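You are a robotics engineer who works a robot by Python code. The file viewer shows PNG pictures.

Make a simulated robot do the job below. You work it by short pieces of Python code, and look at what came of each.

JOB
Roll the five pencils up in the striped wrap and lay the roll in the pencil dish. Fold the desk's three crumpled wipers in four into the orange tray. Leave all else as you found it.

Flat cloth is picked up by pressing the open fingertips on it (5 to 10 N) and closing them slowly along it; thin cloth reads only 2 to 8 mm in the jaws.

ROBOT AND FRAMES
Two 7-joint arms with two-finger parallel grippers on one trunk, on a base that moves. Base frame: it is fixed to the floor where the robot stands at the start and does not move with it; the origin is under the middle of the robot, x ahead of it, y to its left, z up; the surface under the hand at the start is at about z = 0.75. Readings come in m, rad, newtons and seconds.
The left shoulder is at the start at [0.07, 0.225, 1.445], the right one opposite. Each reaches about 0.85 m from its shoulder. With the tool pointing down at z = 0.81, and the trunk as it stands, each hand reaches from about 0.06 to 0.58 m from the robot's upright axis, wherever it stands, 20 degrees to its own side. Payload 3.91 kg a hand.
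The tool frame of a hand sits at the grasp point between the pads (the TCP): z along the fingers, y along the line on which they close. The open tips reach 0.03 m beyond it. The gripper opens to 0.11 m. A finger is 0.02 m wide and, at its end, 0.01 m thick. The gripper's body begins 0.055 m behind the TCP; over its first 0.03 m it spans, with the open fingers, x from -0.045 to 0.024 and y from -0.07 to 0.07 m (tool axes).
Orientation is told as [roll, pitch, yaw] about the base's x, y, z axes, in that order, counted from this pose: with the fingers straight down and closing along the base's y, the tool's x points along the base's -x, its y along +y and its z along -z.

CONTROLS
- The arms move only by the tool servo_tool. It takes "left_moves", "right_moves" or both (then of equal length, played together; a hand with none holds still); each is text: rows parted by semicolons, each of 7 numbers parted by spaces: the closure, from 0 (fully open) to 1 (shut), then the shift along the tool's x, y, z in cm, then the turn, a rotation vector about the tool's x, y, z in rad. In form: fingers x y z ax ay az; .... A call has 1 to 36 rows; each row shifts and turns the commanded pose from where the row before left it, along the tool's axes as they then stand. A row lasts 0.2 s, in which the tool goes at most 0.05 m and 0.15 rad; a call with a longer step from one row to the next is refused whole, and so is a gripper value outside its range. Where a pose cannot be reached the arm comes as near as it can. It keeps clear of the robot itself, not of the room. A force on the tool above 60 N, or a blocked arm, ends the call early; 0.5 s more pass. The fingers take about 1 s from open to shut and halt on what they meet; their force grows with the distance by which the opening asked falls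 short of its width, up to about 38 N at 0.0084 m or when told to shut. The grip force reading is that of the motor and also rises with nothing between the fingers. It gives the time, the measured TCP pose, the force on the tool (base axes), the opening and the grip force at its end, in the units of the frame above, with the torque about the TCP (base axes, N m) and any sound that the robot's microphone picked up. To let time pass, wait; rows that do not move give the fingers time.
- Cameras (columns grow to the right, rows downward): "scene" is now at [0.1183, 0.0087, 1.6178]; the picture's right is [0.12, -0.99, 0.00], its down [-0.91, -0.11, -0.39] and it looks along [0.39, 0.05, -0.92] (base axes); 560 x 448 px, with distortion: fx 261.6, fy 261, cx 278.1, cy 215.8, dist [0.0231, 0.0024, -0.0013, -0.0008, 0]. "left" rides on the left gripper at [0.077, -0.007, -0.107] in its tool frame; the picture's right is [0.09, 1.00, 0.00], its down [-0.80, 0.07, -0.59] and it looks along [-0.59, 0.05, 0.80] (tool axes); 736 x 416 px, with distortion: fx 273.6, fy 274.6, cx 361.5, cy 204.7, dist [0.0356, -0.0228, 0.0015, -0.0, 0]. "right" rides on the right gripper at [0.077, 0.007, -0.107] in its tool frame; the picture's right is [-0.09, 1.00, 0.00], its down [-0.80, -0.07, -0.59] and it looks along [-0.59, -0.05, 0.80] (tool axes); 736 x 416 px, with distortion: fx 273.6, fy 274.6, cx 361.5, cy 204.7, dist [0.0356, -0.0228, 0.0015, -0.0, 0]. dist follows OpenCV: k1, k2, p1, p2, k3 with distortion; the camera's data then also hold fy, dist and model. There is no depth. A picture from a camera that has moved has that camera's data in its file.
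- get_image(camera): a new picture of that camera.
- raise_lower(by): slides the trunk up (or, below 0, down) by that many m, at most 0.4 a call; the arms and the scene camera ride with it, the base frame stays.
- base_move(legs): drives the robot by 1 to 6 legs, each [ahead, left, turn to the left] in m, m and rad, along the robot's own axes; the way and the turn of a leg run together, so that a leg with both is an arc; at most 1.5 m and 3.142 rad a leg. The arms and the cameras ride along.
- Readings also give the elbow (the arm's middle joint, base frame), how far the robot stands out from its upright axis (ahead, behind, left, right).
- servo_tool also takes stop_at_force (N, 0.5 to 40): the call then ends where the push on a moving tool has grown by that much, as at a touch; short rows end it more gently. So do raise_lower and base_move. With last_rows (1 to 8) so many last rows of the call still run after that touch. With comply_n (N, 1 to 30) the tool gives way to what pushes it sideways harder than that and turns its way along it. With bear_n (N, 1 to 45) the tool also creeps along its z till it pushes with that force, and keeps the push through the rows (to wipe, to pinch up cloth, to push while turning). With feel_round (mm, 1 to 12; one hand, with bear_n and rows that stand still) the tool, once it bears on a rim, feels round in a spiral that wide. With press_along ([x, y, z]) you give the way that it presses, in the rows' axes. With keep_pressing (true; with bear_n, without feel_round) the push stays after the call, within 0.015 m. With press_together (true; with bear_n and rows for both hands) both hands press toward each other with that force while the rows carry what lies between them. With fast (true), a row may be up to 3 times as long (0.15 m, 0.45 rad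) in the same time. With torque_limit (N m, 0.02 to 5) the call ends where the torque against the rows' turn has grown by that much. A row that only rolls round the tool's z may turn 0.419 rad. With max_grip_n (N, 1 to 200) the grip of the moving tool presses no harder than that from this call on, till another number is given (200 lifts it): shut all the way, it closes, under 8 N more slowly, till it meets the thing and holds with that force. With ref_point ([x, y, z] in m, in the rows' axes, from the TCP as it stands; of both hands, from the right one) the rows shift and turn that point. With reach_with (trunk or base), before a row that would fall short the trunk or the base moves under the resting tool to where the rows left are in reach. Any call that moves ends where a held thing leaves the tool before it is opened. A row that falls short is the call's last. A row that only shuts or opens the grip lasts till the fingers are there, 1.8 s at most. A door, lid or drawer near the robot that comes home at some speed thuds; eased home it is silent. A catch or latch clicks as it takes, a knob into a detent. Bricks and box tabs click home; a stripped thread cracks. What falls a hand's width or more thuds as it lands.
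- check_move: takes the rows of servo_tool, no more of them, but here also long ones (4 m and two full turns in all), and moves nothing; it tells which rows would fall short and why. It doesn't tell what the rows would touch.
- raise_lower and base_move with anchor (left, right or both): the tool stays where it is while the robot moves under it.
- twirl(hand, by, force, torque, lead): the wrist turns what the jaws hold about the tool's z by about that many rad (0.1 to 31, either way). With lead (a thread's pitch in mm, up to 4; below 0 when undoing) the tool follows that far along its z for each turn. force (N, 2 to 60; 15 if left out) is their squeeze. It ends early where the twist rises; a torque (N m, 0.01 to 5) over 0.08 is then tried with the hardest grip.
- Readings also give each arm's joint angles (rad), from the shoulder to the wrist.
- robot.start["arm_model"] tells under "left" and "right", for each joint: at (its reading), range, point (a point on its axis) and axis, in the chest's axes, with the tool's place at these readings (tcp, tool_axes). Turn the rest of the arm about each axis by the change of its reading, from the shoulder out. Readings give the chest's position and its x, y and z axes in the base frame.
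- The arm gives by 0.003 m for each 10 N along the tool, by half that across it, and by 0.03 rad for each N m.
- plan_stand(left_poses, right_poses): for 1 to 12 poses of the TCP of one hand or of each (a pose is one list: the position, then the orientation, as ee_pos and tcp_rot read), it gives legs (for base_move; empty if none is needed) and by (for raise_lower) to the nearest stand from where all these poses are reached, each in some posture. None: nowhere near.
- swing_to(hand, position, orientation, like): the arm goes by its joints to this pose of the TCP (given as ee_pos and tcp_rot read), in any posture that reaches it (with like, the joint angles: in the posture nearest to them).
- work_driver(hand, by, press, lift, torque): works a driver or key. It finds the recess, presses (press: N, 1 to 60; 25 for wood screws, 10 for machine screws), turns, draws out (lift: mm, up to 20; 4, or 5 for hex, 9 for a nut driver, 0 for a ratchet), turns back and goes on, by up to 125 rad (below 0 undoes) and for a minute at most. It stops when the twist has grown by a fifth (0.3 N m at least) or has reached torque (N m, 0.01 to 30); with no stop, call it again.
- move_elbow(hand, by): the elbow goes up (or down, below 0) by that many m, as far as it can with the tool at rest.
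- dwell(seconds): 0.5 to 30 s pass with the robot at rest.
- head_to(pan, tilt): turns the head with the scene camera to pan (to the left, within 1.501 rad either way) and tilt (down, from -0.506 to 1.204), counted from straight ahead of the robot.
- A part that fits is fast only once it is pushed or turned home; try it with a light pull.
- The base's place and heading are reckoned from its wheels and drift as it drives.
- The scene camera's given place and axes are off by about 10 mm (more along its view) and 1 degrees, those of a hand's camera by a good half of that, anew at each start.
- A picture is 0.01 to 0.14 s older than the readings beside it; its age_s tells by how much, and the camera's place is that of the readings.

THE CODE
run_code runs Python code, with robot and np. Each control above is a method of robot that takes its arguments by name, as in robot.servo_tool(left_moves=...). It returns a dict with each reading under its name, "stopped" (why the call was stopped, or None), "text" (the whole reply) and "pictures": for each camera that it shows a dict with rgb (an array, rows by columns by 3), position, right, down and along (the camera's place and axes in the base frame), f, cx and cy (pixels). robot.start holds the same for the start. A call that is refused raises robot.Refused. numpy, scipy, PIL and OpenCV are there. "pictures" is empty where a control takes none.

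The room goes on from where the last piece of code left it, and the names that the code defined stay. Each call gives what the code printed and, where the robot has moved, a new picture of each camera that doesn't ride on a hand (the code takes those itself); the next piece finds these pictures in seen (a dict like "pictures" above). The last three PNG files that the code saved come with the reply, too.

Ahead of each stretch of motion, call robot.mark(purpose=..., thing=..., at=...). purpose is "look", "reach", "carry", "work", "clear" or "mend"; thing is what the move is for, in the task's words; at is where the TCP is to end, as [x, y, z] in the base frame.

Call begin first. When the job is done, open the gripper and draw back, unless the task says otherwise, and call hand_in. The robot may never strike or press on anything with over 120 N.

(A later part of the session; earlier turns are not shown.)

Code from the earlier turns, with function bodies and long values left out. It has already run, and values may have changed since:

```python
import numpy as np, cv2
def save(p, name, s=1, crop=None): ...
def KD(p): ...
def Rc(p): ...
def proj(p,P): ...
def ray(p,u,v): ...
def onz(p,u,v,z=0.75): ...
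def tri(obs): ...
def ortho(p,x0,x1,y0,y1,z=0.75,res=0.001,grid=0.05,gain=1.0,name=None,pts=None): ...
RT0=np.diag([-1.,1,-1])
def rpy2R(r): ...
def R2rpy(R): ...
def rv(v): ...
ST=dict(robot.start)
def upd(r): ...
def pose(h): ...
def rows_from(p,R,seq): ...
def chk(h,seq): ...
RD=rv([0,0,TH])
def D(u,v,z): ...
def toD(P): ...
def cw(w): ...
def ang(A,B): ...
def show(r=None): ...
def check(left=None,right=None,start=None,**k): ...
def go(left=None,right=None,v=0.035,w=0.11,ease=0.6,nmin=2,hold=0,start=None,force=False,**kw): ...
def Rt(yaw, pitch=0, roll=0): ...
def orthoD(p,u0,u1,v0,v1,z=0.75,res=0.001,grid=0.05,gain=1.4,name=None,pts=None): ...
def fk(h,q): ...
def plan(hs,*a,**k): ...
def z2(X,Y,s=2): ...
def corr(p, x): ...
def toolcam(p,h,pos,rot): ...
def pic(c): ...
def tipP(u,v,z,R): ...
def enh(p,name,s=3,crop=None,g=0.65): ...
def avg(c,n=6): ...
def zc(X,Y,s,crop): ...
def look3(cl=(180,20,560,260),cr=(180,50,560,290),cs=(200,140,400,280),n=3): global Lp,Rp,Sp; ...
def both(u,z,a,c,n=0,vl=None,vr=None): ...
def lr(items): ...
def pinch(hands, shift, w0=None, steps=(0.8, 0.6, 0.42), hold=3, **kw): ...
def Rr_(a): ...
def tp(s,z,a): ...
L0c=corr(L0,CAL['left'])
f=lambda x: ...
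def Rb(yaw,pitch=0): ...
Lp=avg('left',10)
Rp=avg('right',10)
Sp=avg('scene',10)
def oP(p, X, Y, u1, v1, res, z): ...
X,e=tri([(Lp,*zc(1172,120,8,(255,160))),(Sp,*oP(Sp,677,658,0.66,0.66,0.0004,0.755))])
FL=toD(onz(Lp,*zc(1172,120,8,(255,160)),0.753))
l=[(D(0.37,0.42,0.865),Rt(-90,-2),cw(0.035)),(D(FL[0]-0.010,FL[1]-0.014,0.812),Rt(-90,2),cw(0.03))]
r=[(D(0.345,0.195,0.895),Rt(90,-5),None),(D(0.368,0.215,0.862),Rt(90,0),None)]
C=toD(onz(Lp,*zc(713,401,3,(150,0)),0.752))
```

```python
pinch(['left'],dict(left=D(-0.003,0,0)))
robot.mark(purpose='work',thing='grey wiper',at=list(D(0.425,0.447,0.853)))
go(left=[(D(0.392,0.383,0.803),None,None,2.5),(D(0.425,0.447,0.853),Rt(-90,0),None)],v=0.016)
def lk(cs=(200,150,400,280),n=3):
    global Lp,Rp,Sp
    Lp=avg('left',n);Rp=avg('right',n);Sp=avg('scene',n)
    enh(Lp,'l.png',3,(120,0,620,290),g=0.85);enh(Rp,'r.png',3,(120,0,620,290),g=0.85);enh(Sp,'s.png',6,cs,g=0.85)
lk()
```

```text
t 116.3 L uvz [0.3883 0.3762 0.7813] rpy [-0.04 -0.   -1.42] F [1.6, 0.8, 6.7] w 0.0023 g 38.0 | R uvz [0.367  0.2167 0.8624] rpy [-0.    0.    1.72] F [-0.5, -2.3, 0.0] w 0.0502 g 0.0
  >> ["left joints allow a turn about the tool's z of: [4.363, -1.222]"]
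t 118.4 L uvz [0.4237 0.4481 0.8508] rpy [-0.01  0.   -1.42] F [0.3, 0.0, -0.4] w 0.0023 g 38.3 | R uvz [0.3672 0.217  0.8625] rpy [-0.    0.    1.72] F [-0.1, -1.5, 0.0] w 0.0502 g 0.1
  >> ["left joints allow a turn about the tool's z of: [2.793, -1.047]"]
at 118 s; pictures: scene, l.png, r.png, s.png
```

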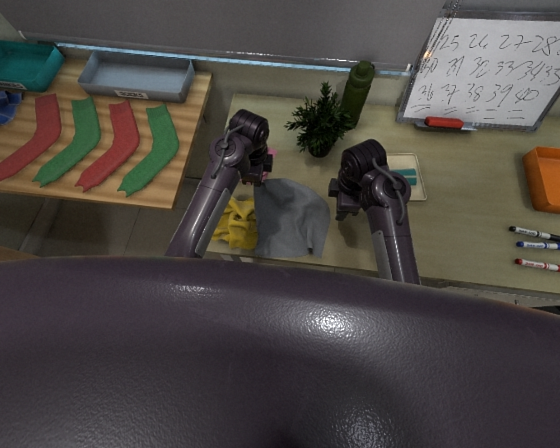

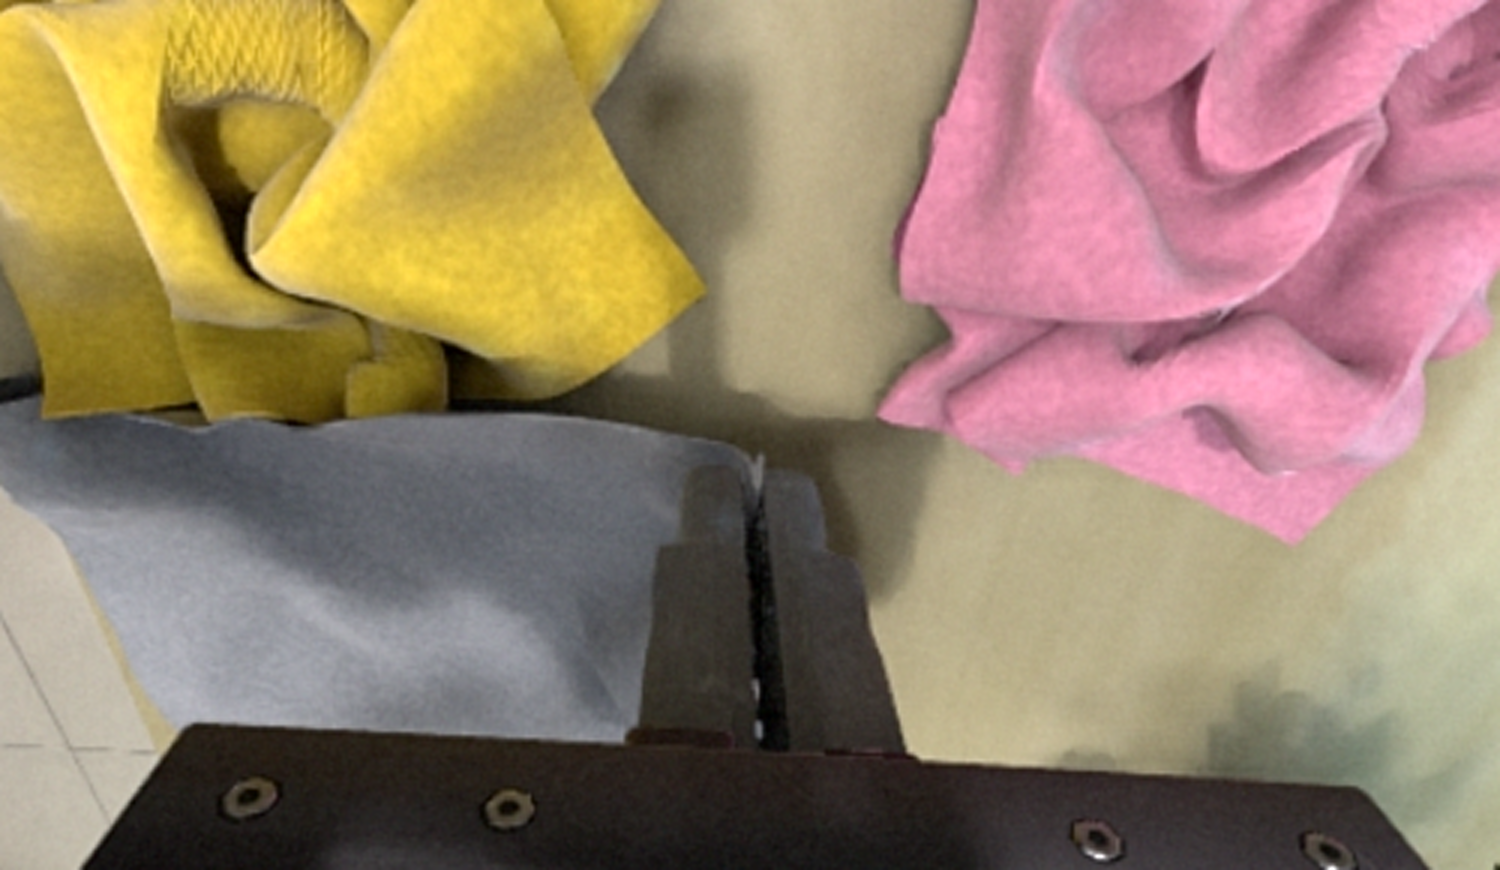

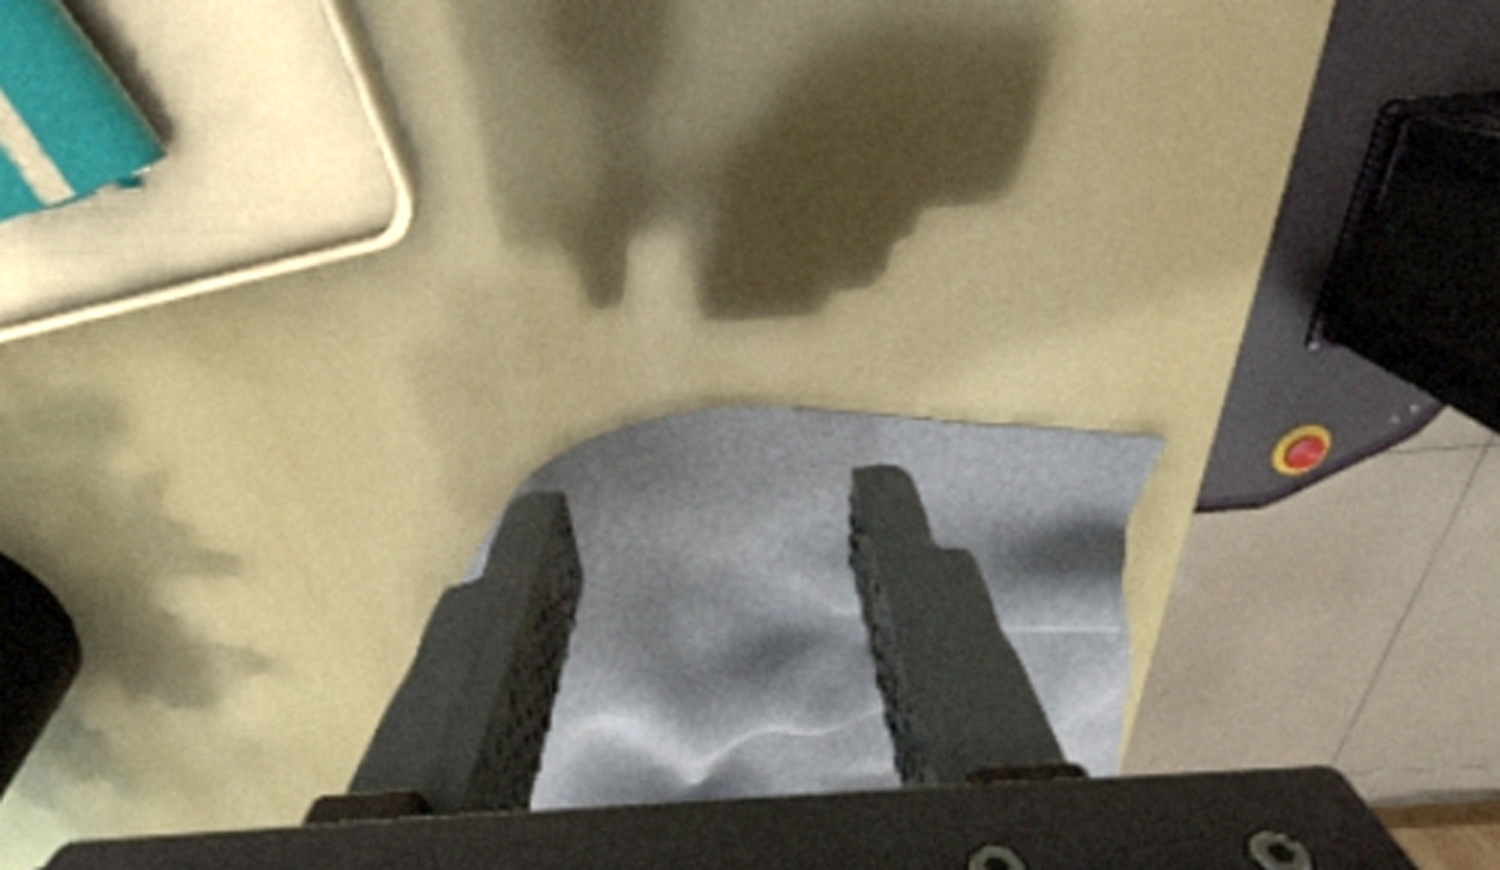

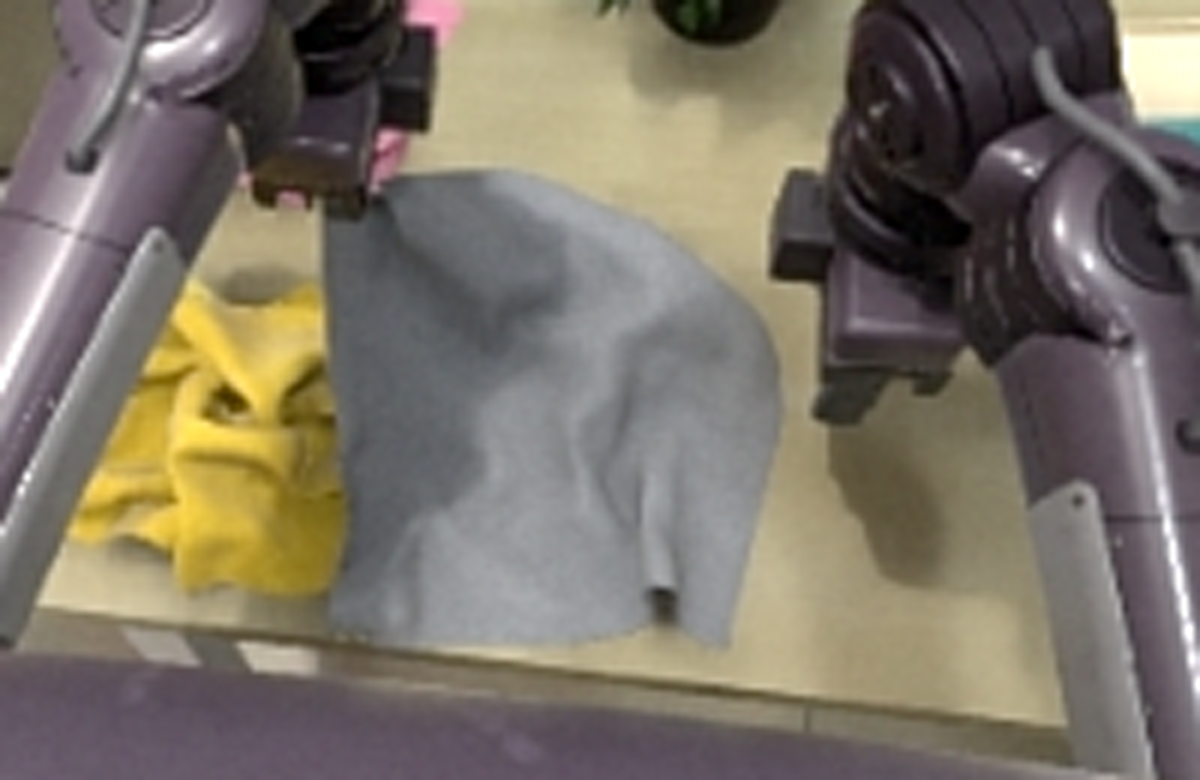

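```python
l=[(tipP(0.425,0.425,0.90,Rt(-90,-18)),Rt(-90,-18),None),(tipP(0.42,0.40,0.975,Rt(-90,-38)),Rt(-90,-38),None)]
print(check(left=l))
robot.mark(purpose='work',thing='grey wiper',at=list(l[-1][0]))
go(left=l,v=0.022)
lk(cs=(200,130,400,280))
```

```text
[7 rows] every row is in reach
t 121.4 L uvz [0.4006 0.3999 0.9985] rpy [ 0.66 -0.   -1.42] F [-0.3, 0.5, 1.1] w 0.0023 g 38.0 | R uvz [0.3672 0.2172 0.8624] rpy [-0.    0.    1.72] F [0.3, -0.2, 2.1] w 0.0502 g 0.1
  >> ["left joints allow a turn about the tool's z of: [3.491, -4.712]"]
at 122 s; pictures: scene, l.png, r.png, s.png
```

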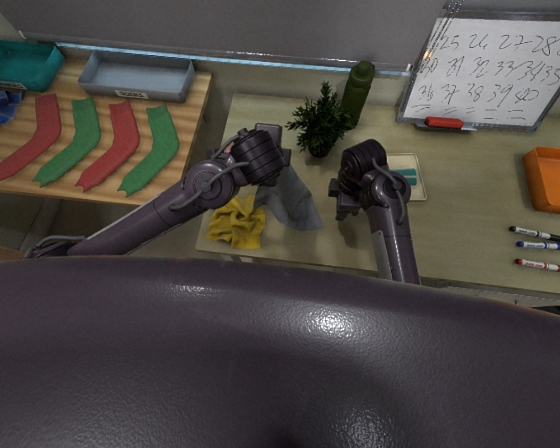

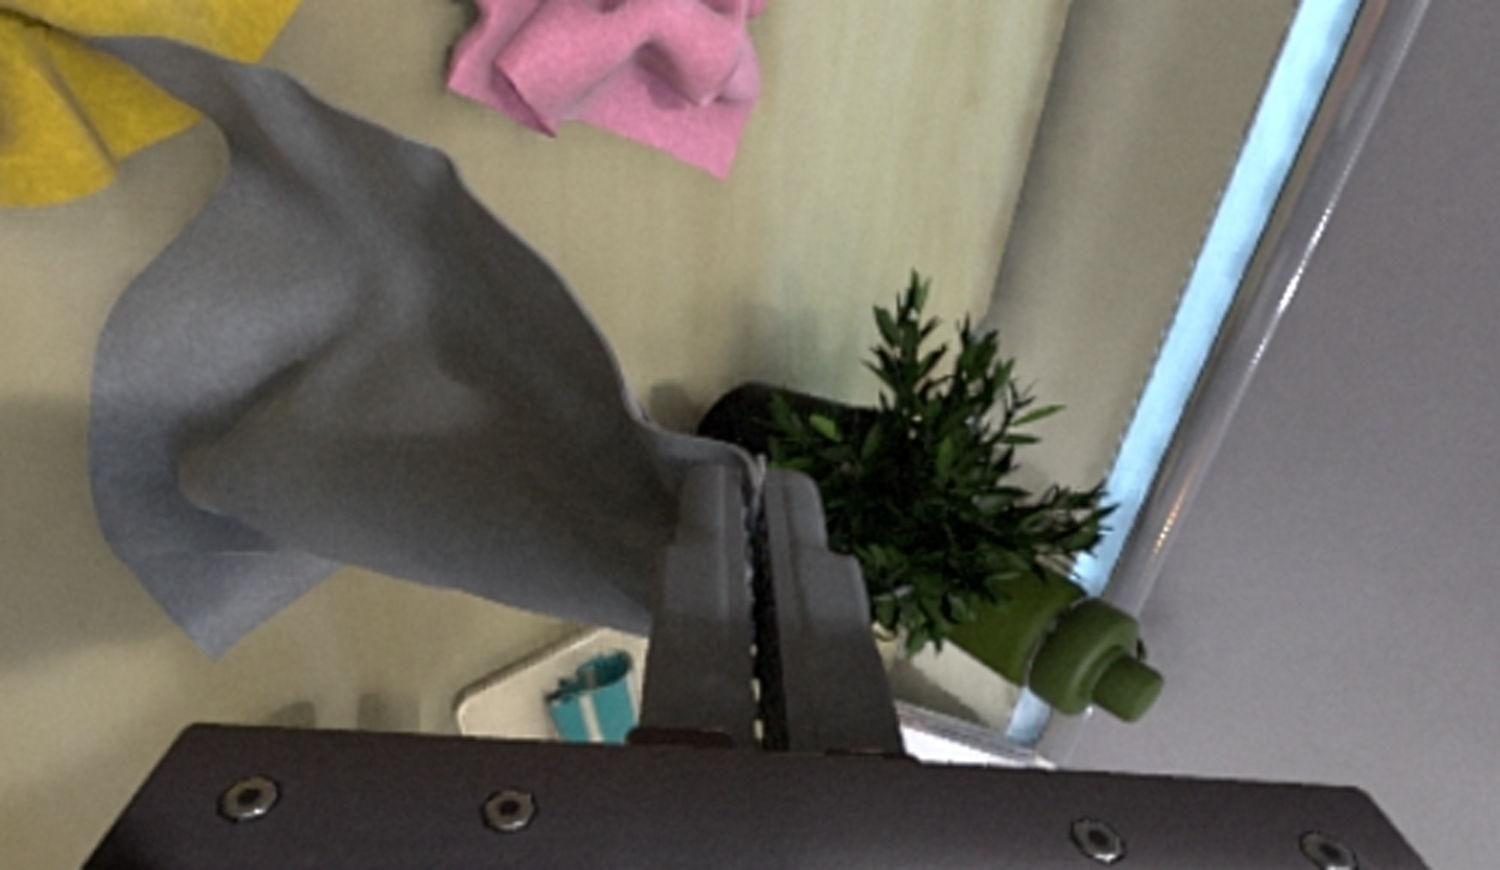

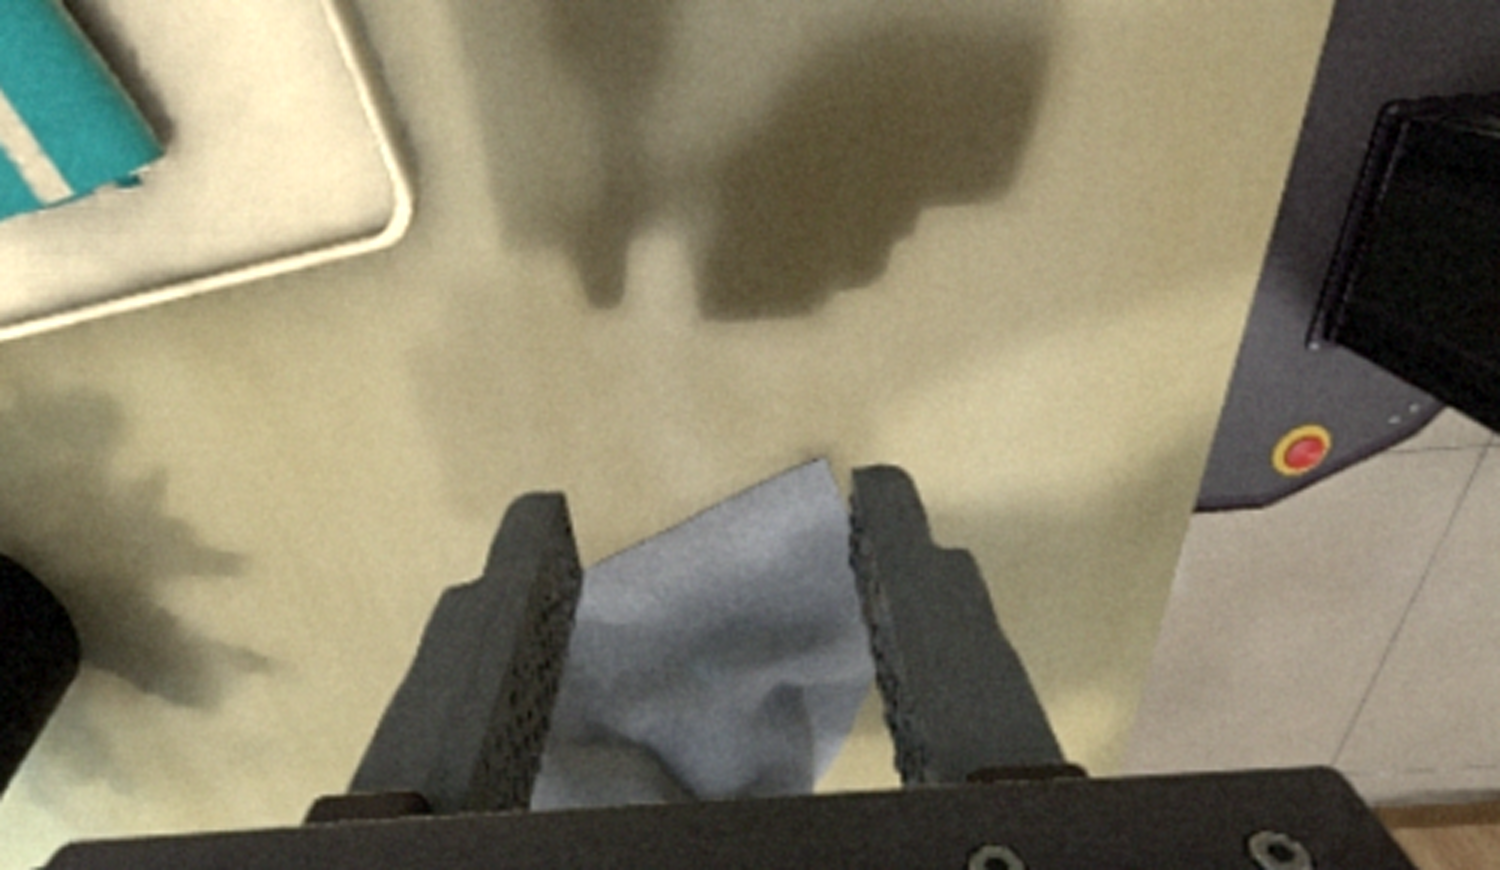

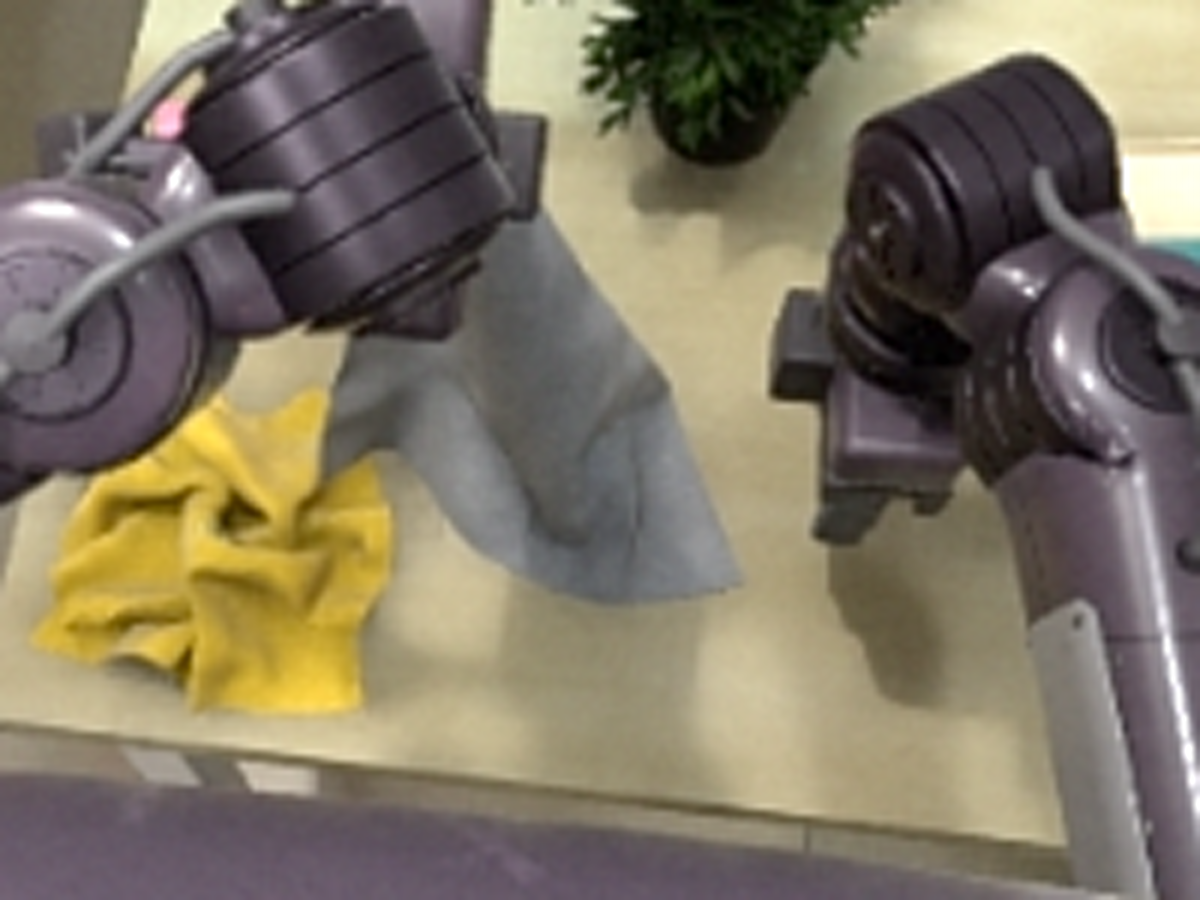

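```python
cR=(120,0);cS=(200,130)
X,e=tri([(Rp,*zc(826,459,3,cR)),(Lp,*zc(215,662,3,cR)),(Sp,*zc(745,582,6,cS))]); print('NR',toD(X),e)
for q in ((826,459),(700,515),(600,562),(850,510)): print(toD(onz(Rp,*zc(*q,3,cR),0.753)))
for q in ((215,662),(170,610),(120,560),(280,612)): print('L',toD(onz(Lp,*zc(*q,3,cR),0.753)))
X,e=tri([(Lp,*zc(75,40,3,cR)),(Sp,*zc(325,480,6,cS))]); print('NL',toD(X),e)
```

```text
NR [0.3401 0.2431 0.7561] [array([-0.1, -0. ]), array([-0.6, -0.1]), array([ 0.1, -0.2])]
[0.3398 0.2447 0.753 ]
[0.3771 0.2597 0.753 ]
[0.4096 0.2737 0.753 ]
[0.3329 0.2617 0.753 ]
L [0.3409 0.2405 0.753 ]
L [0.3328 0.2703 0.753 ]
L [0.3242 0.2961 0.753 ]
L [0.3688 0.2551 0.753 ]
NL [0.3583 0.4531 0.7764] [array([2.9, 2.7]), array([-0.6,  0.4])]
at 122 s; pictures: none, as the robot has not moved
```

```python
def Rh(h,psi=0,pitch=0): return RD@rv([0,0,np.radians(psi)])@rv([0,np.radians(pitch),0])@rv([0,0,np.radians(-90 if h=='left' else 90)])@RT0
def E(psi): a=np.radians(psi); return np.array([np.cos(a),np.sin(a)]),np.array([-np.sin(a),np.cos(a)])
def cornerpose(h,C,psi,side,z,inu=0.010,inv=0.0135):
    # side: +1 the cloth lies beyond the edge (near edge), -1 on my side (far edge)
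    eu,ev=E(psi); q=np.array(C[:2])+side*inu*eu+(-1 if h=='left' else 1)*inv*ev
    R=Rh(h,psi,-2*side); return tipP(q[0],q[1],z,R),R
P,R=cornerpose('right',(0.340,0.243),18,1,0.7490)
r=[(P+[0,0,0.035],R,cw(0.031)),(P,R,None,6)]
print(check(right=r))
robot.mark(purpose='reach',thing='grey wiper',at=list(P))
go(right=r,v=0.02,ease=0.8,hold=2)
Rp=avg('right',3); enh(Rp,'r.png',3,(120,0,620,290),g=0.85)
```

```text
[9 rows] every row is in reach
t 124.6 L uvz [0.4004 0.4    0.9985] rpy [ 0.67 -0.   -1.42] F [-0.4, 0.4, 0.8] w 0.0023 g 37.9 | R uvz [0.3443 0.2594 0.7805] rpy [-0.03  0.    2.03] F [-0.3, -1.9, 5.3] w 0.0314 g 0.1
  >> ["right joints allow a turn about the tool's z of: [2.967, -4.189]"]
at 125 s; pictures: scene, r.png
```

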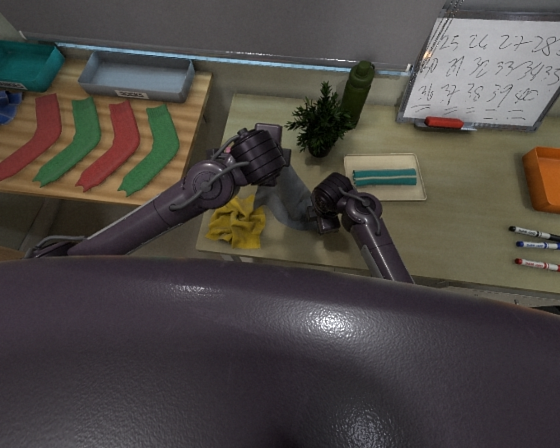

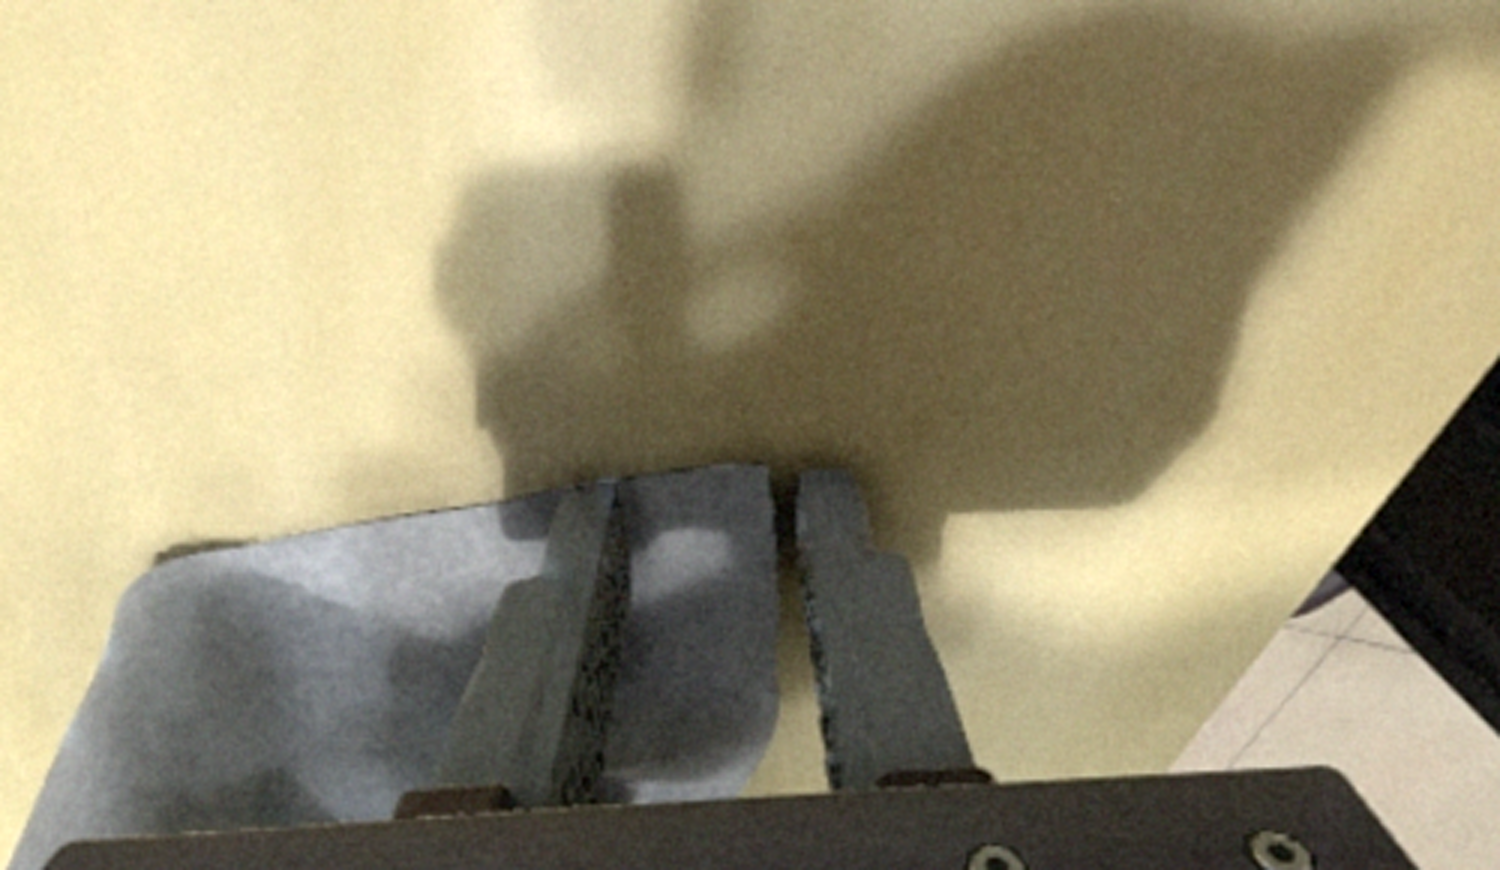

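```python
eu,ev=E(18)
pinch(['right'],dict(right=D(*(0.010*eu),0)))
l=[(tipP(0.44,0.36,0.94,Rh('left',0,-34)),Rh('left',0,-34),None),(tipP(0.47,0.33,0.855,Rh('left',0,-28)),Rh('left',0,-28),None)]
r=[(tipP(0.325,0.205,0.768,Rh('right',10,0)),Rh('right',10,0),None),(tipP(0.298,0.135,0.768,Rh('right',0,0)),Rh('right',0,0),None)]
print(check(left=l,right=r))
robot.mark(purpose='work',thing='grey wiper',at=list(r[-1][0]))
go(left=l,right=r,v=0.018)
lk(cs=(200,130,400,280))
```

```text
t 126.6 L uvz [0.4004 0.4    0.9985] rpy [ 0.66 -0.   -1.42] F [-0.5, 0.1, 0.8] w 0.0023 g 38.3 | R uvz [0.3534 0.2623 0.781 ] rpy [-0.04  0.    2.03] F [-1.0, -1.4, 4.9] w 0.0020 g 38.7
  >> ["right joints allow a turn about the tool's z of: [2.793, -4.189]"]
[5 rows] every row is in reach
t 129.0 L uvz [0.4557 0.3289 0.8811] rpy [ 0.5  -0.   -1.42] F [-1.7, 0.5, 1.8] w 0.0023 g 37.7 | R uvz [0.298  0.1342 0.7963] rpy [ 0.   -0.    1.72] F [0.8, -0.5, 1.1] w 0.0020 g 38.1
  >> ["left joints allow a turn about the tool's z of: [4.712, -1.92]", "right joints allow a turn about the tool's z of: [5.76, -2.793]"]
at 129 s; pictures: scene, l.png, r.png, s.png
```

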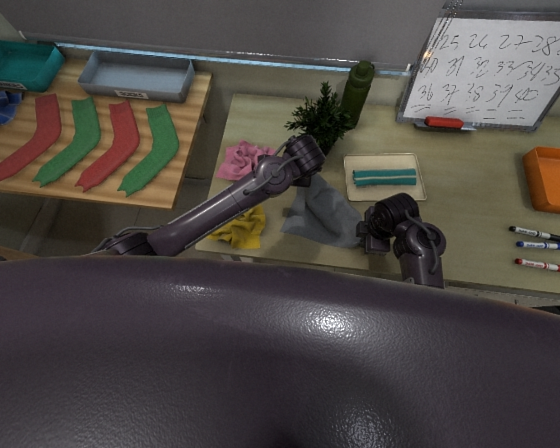

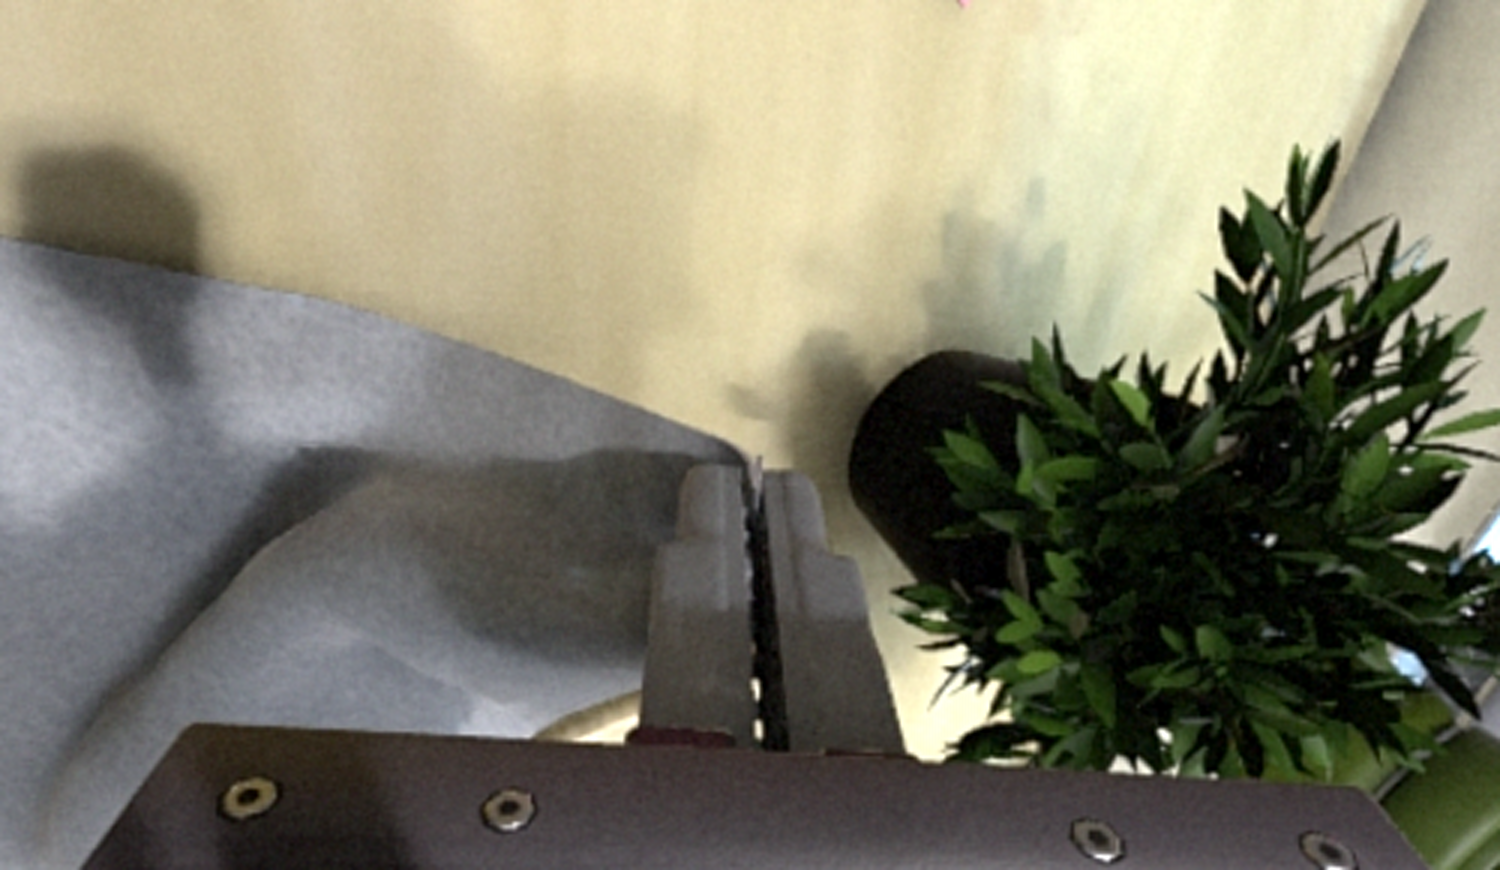

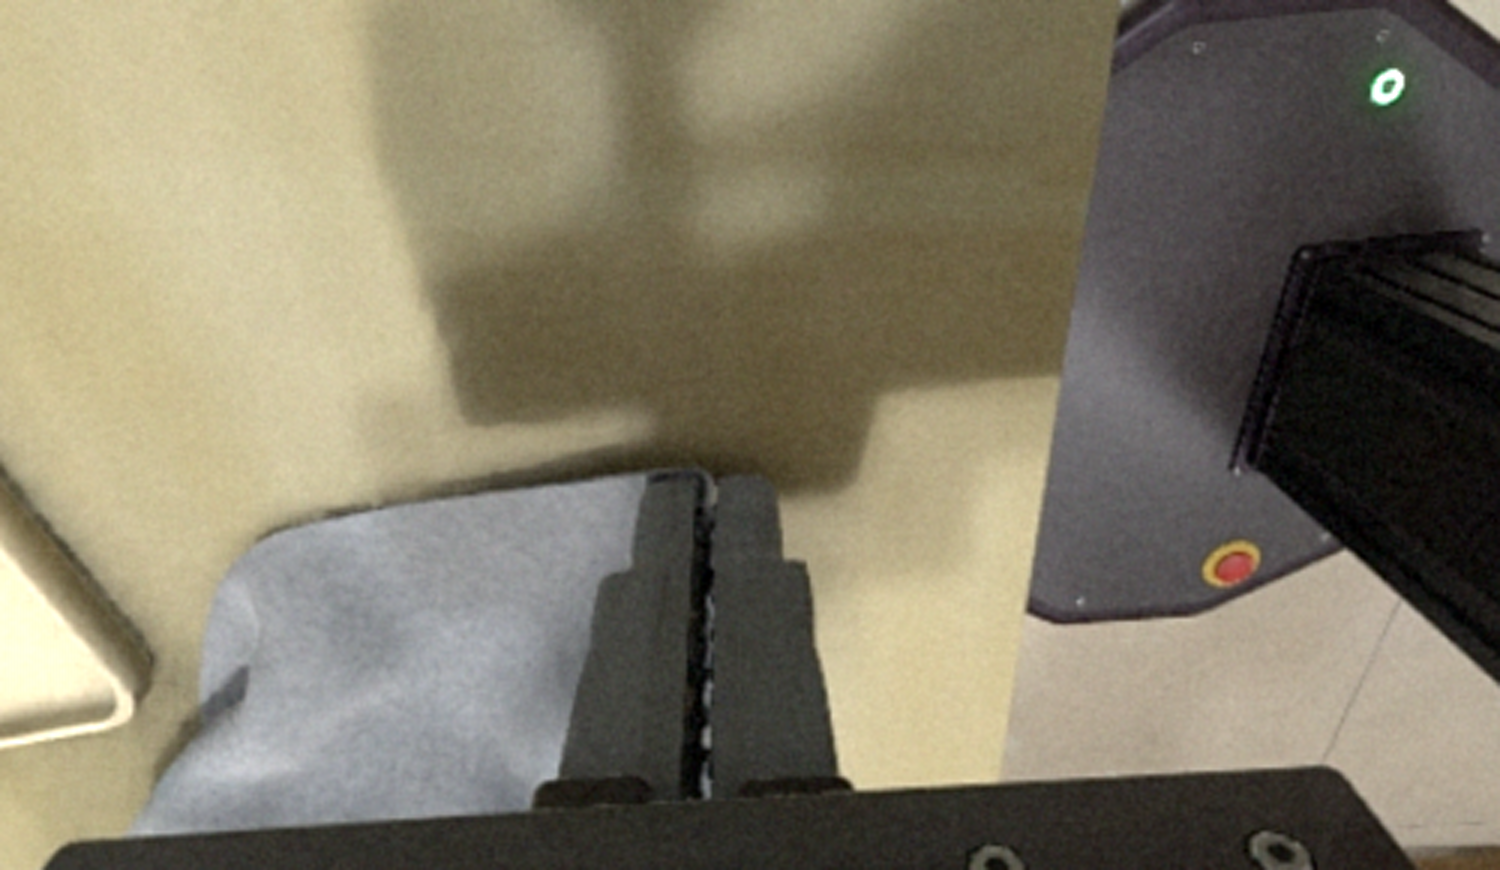

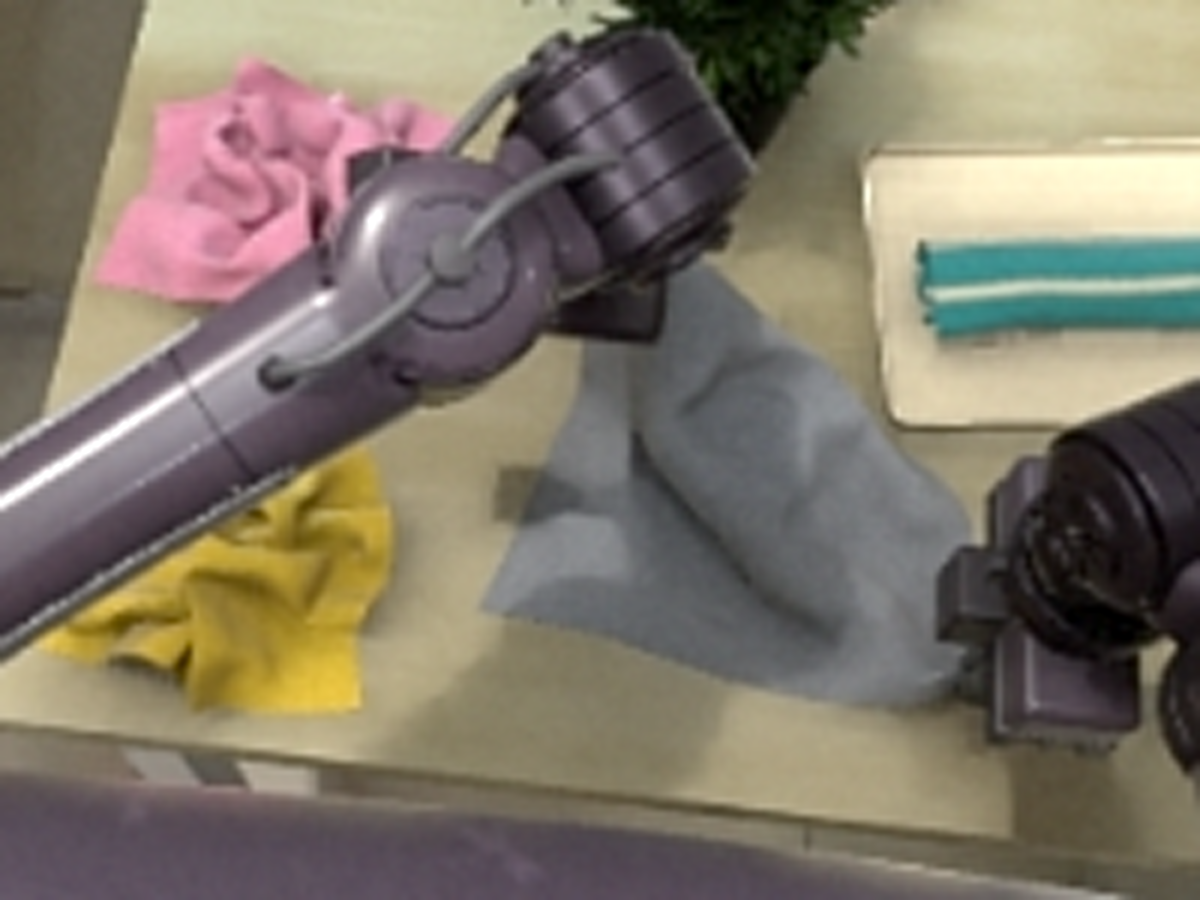

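```python
pts=[toD(onz(Sp,*zc(*q,6,(200,130)),0.752)) for q in ((480,609),(600,637),(525,530),(850,700))]; print(pts)
C=pts[0]; psi=np.degrees(np.arctan2(pts[1][0]-C[0],C[1]-pts[1][1])); print(psi)
robot.mark(purpose='clear',thing='grey wiper',at=list(D(0.44,0.335,0.885)))
go(left=[(None,None,cw(0.03))],nmin=1,ease=0)
P,R=cornerpose('left',C,psi,1,0.749)
robot.mark(purpose='reach',thing='grey wiper',at=list(P))
go(left=[(tipP(0.43,0.345,0.875,Rh('left',-2,-22)),Rh('left',-2,-22),None),(tipP(0.35,0.352,0.83,Rh('left',psi,-6)),Rh('left',psi,-6),None),(P+[0,0,0.032],R,cw(0.031))],v=0.025)
lk(cs=(200,130,400,280))
```

```text
[array([0.3114, 0.369 , 0.752 ]), array([0.3043, 0.3098, 0.752 ]), array([0.3553, 0.3521, 0.752 ]), array([0.2877, 0.1896, 0.752 ])]
-6.838957001558645
t 130.0 L uvz [0.4554 0.3294 0.8814] rpy [ 0.5  -0.   -1.42] F [-1.8, 0.0, 2.0] w 0.0304 g 0.1 | R uvz [0.298  0.1341 0.7962] rpy [ 0.   -0.    1.72] F [0.8, -0.5, 1.1] w 0.0020 g 37.8
  >> ["left joints allow a turn about the tool's z of: [4.712, -1.92]"]
t 132.2 L uvz [0.319  0.3544 0.8112] rpy [ 0.03  0.   -1.54] F [-0.2, -1.2, 1.5] w 0.0304 g 0.1 | R uvz [0.298  0.1341 0.7962] rpy [ 0.   -0.    1.72] F [1.1, -0.7, 1.8] w 0.0020 g 38.1
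  >> ["left joints allow a turn about the tool's z of: [3.142, -3.491]"]
at 132 s; pictures: scene, l.png, r.png, s.png
```

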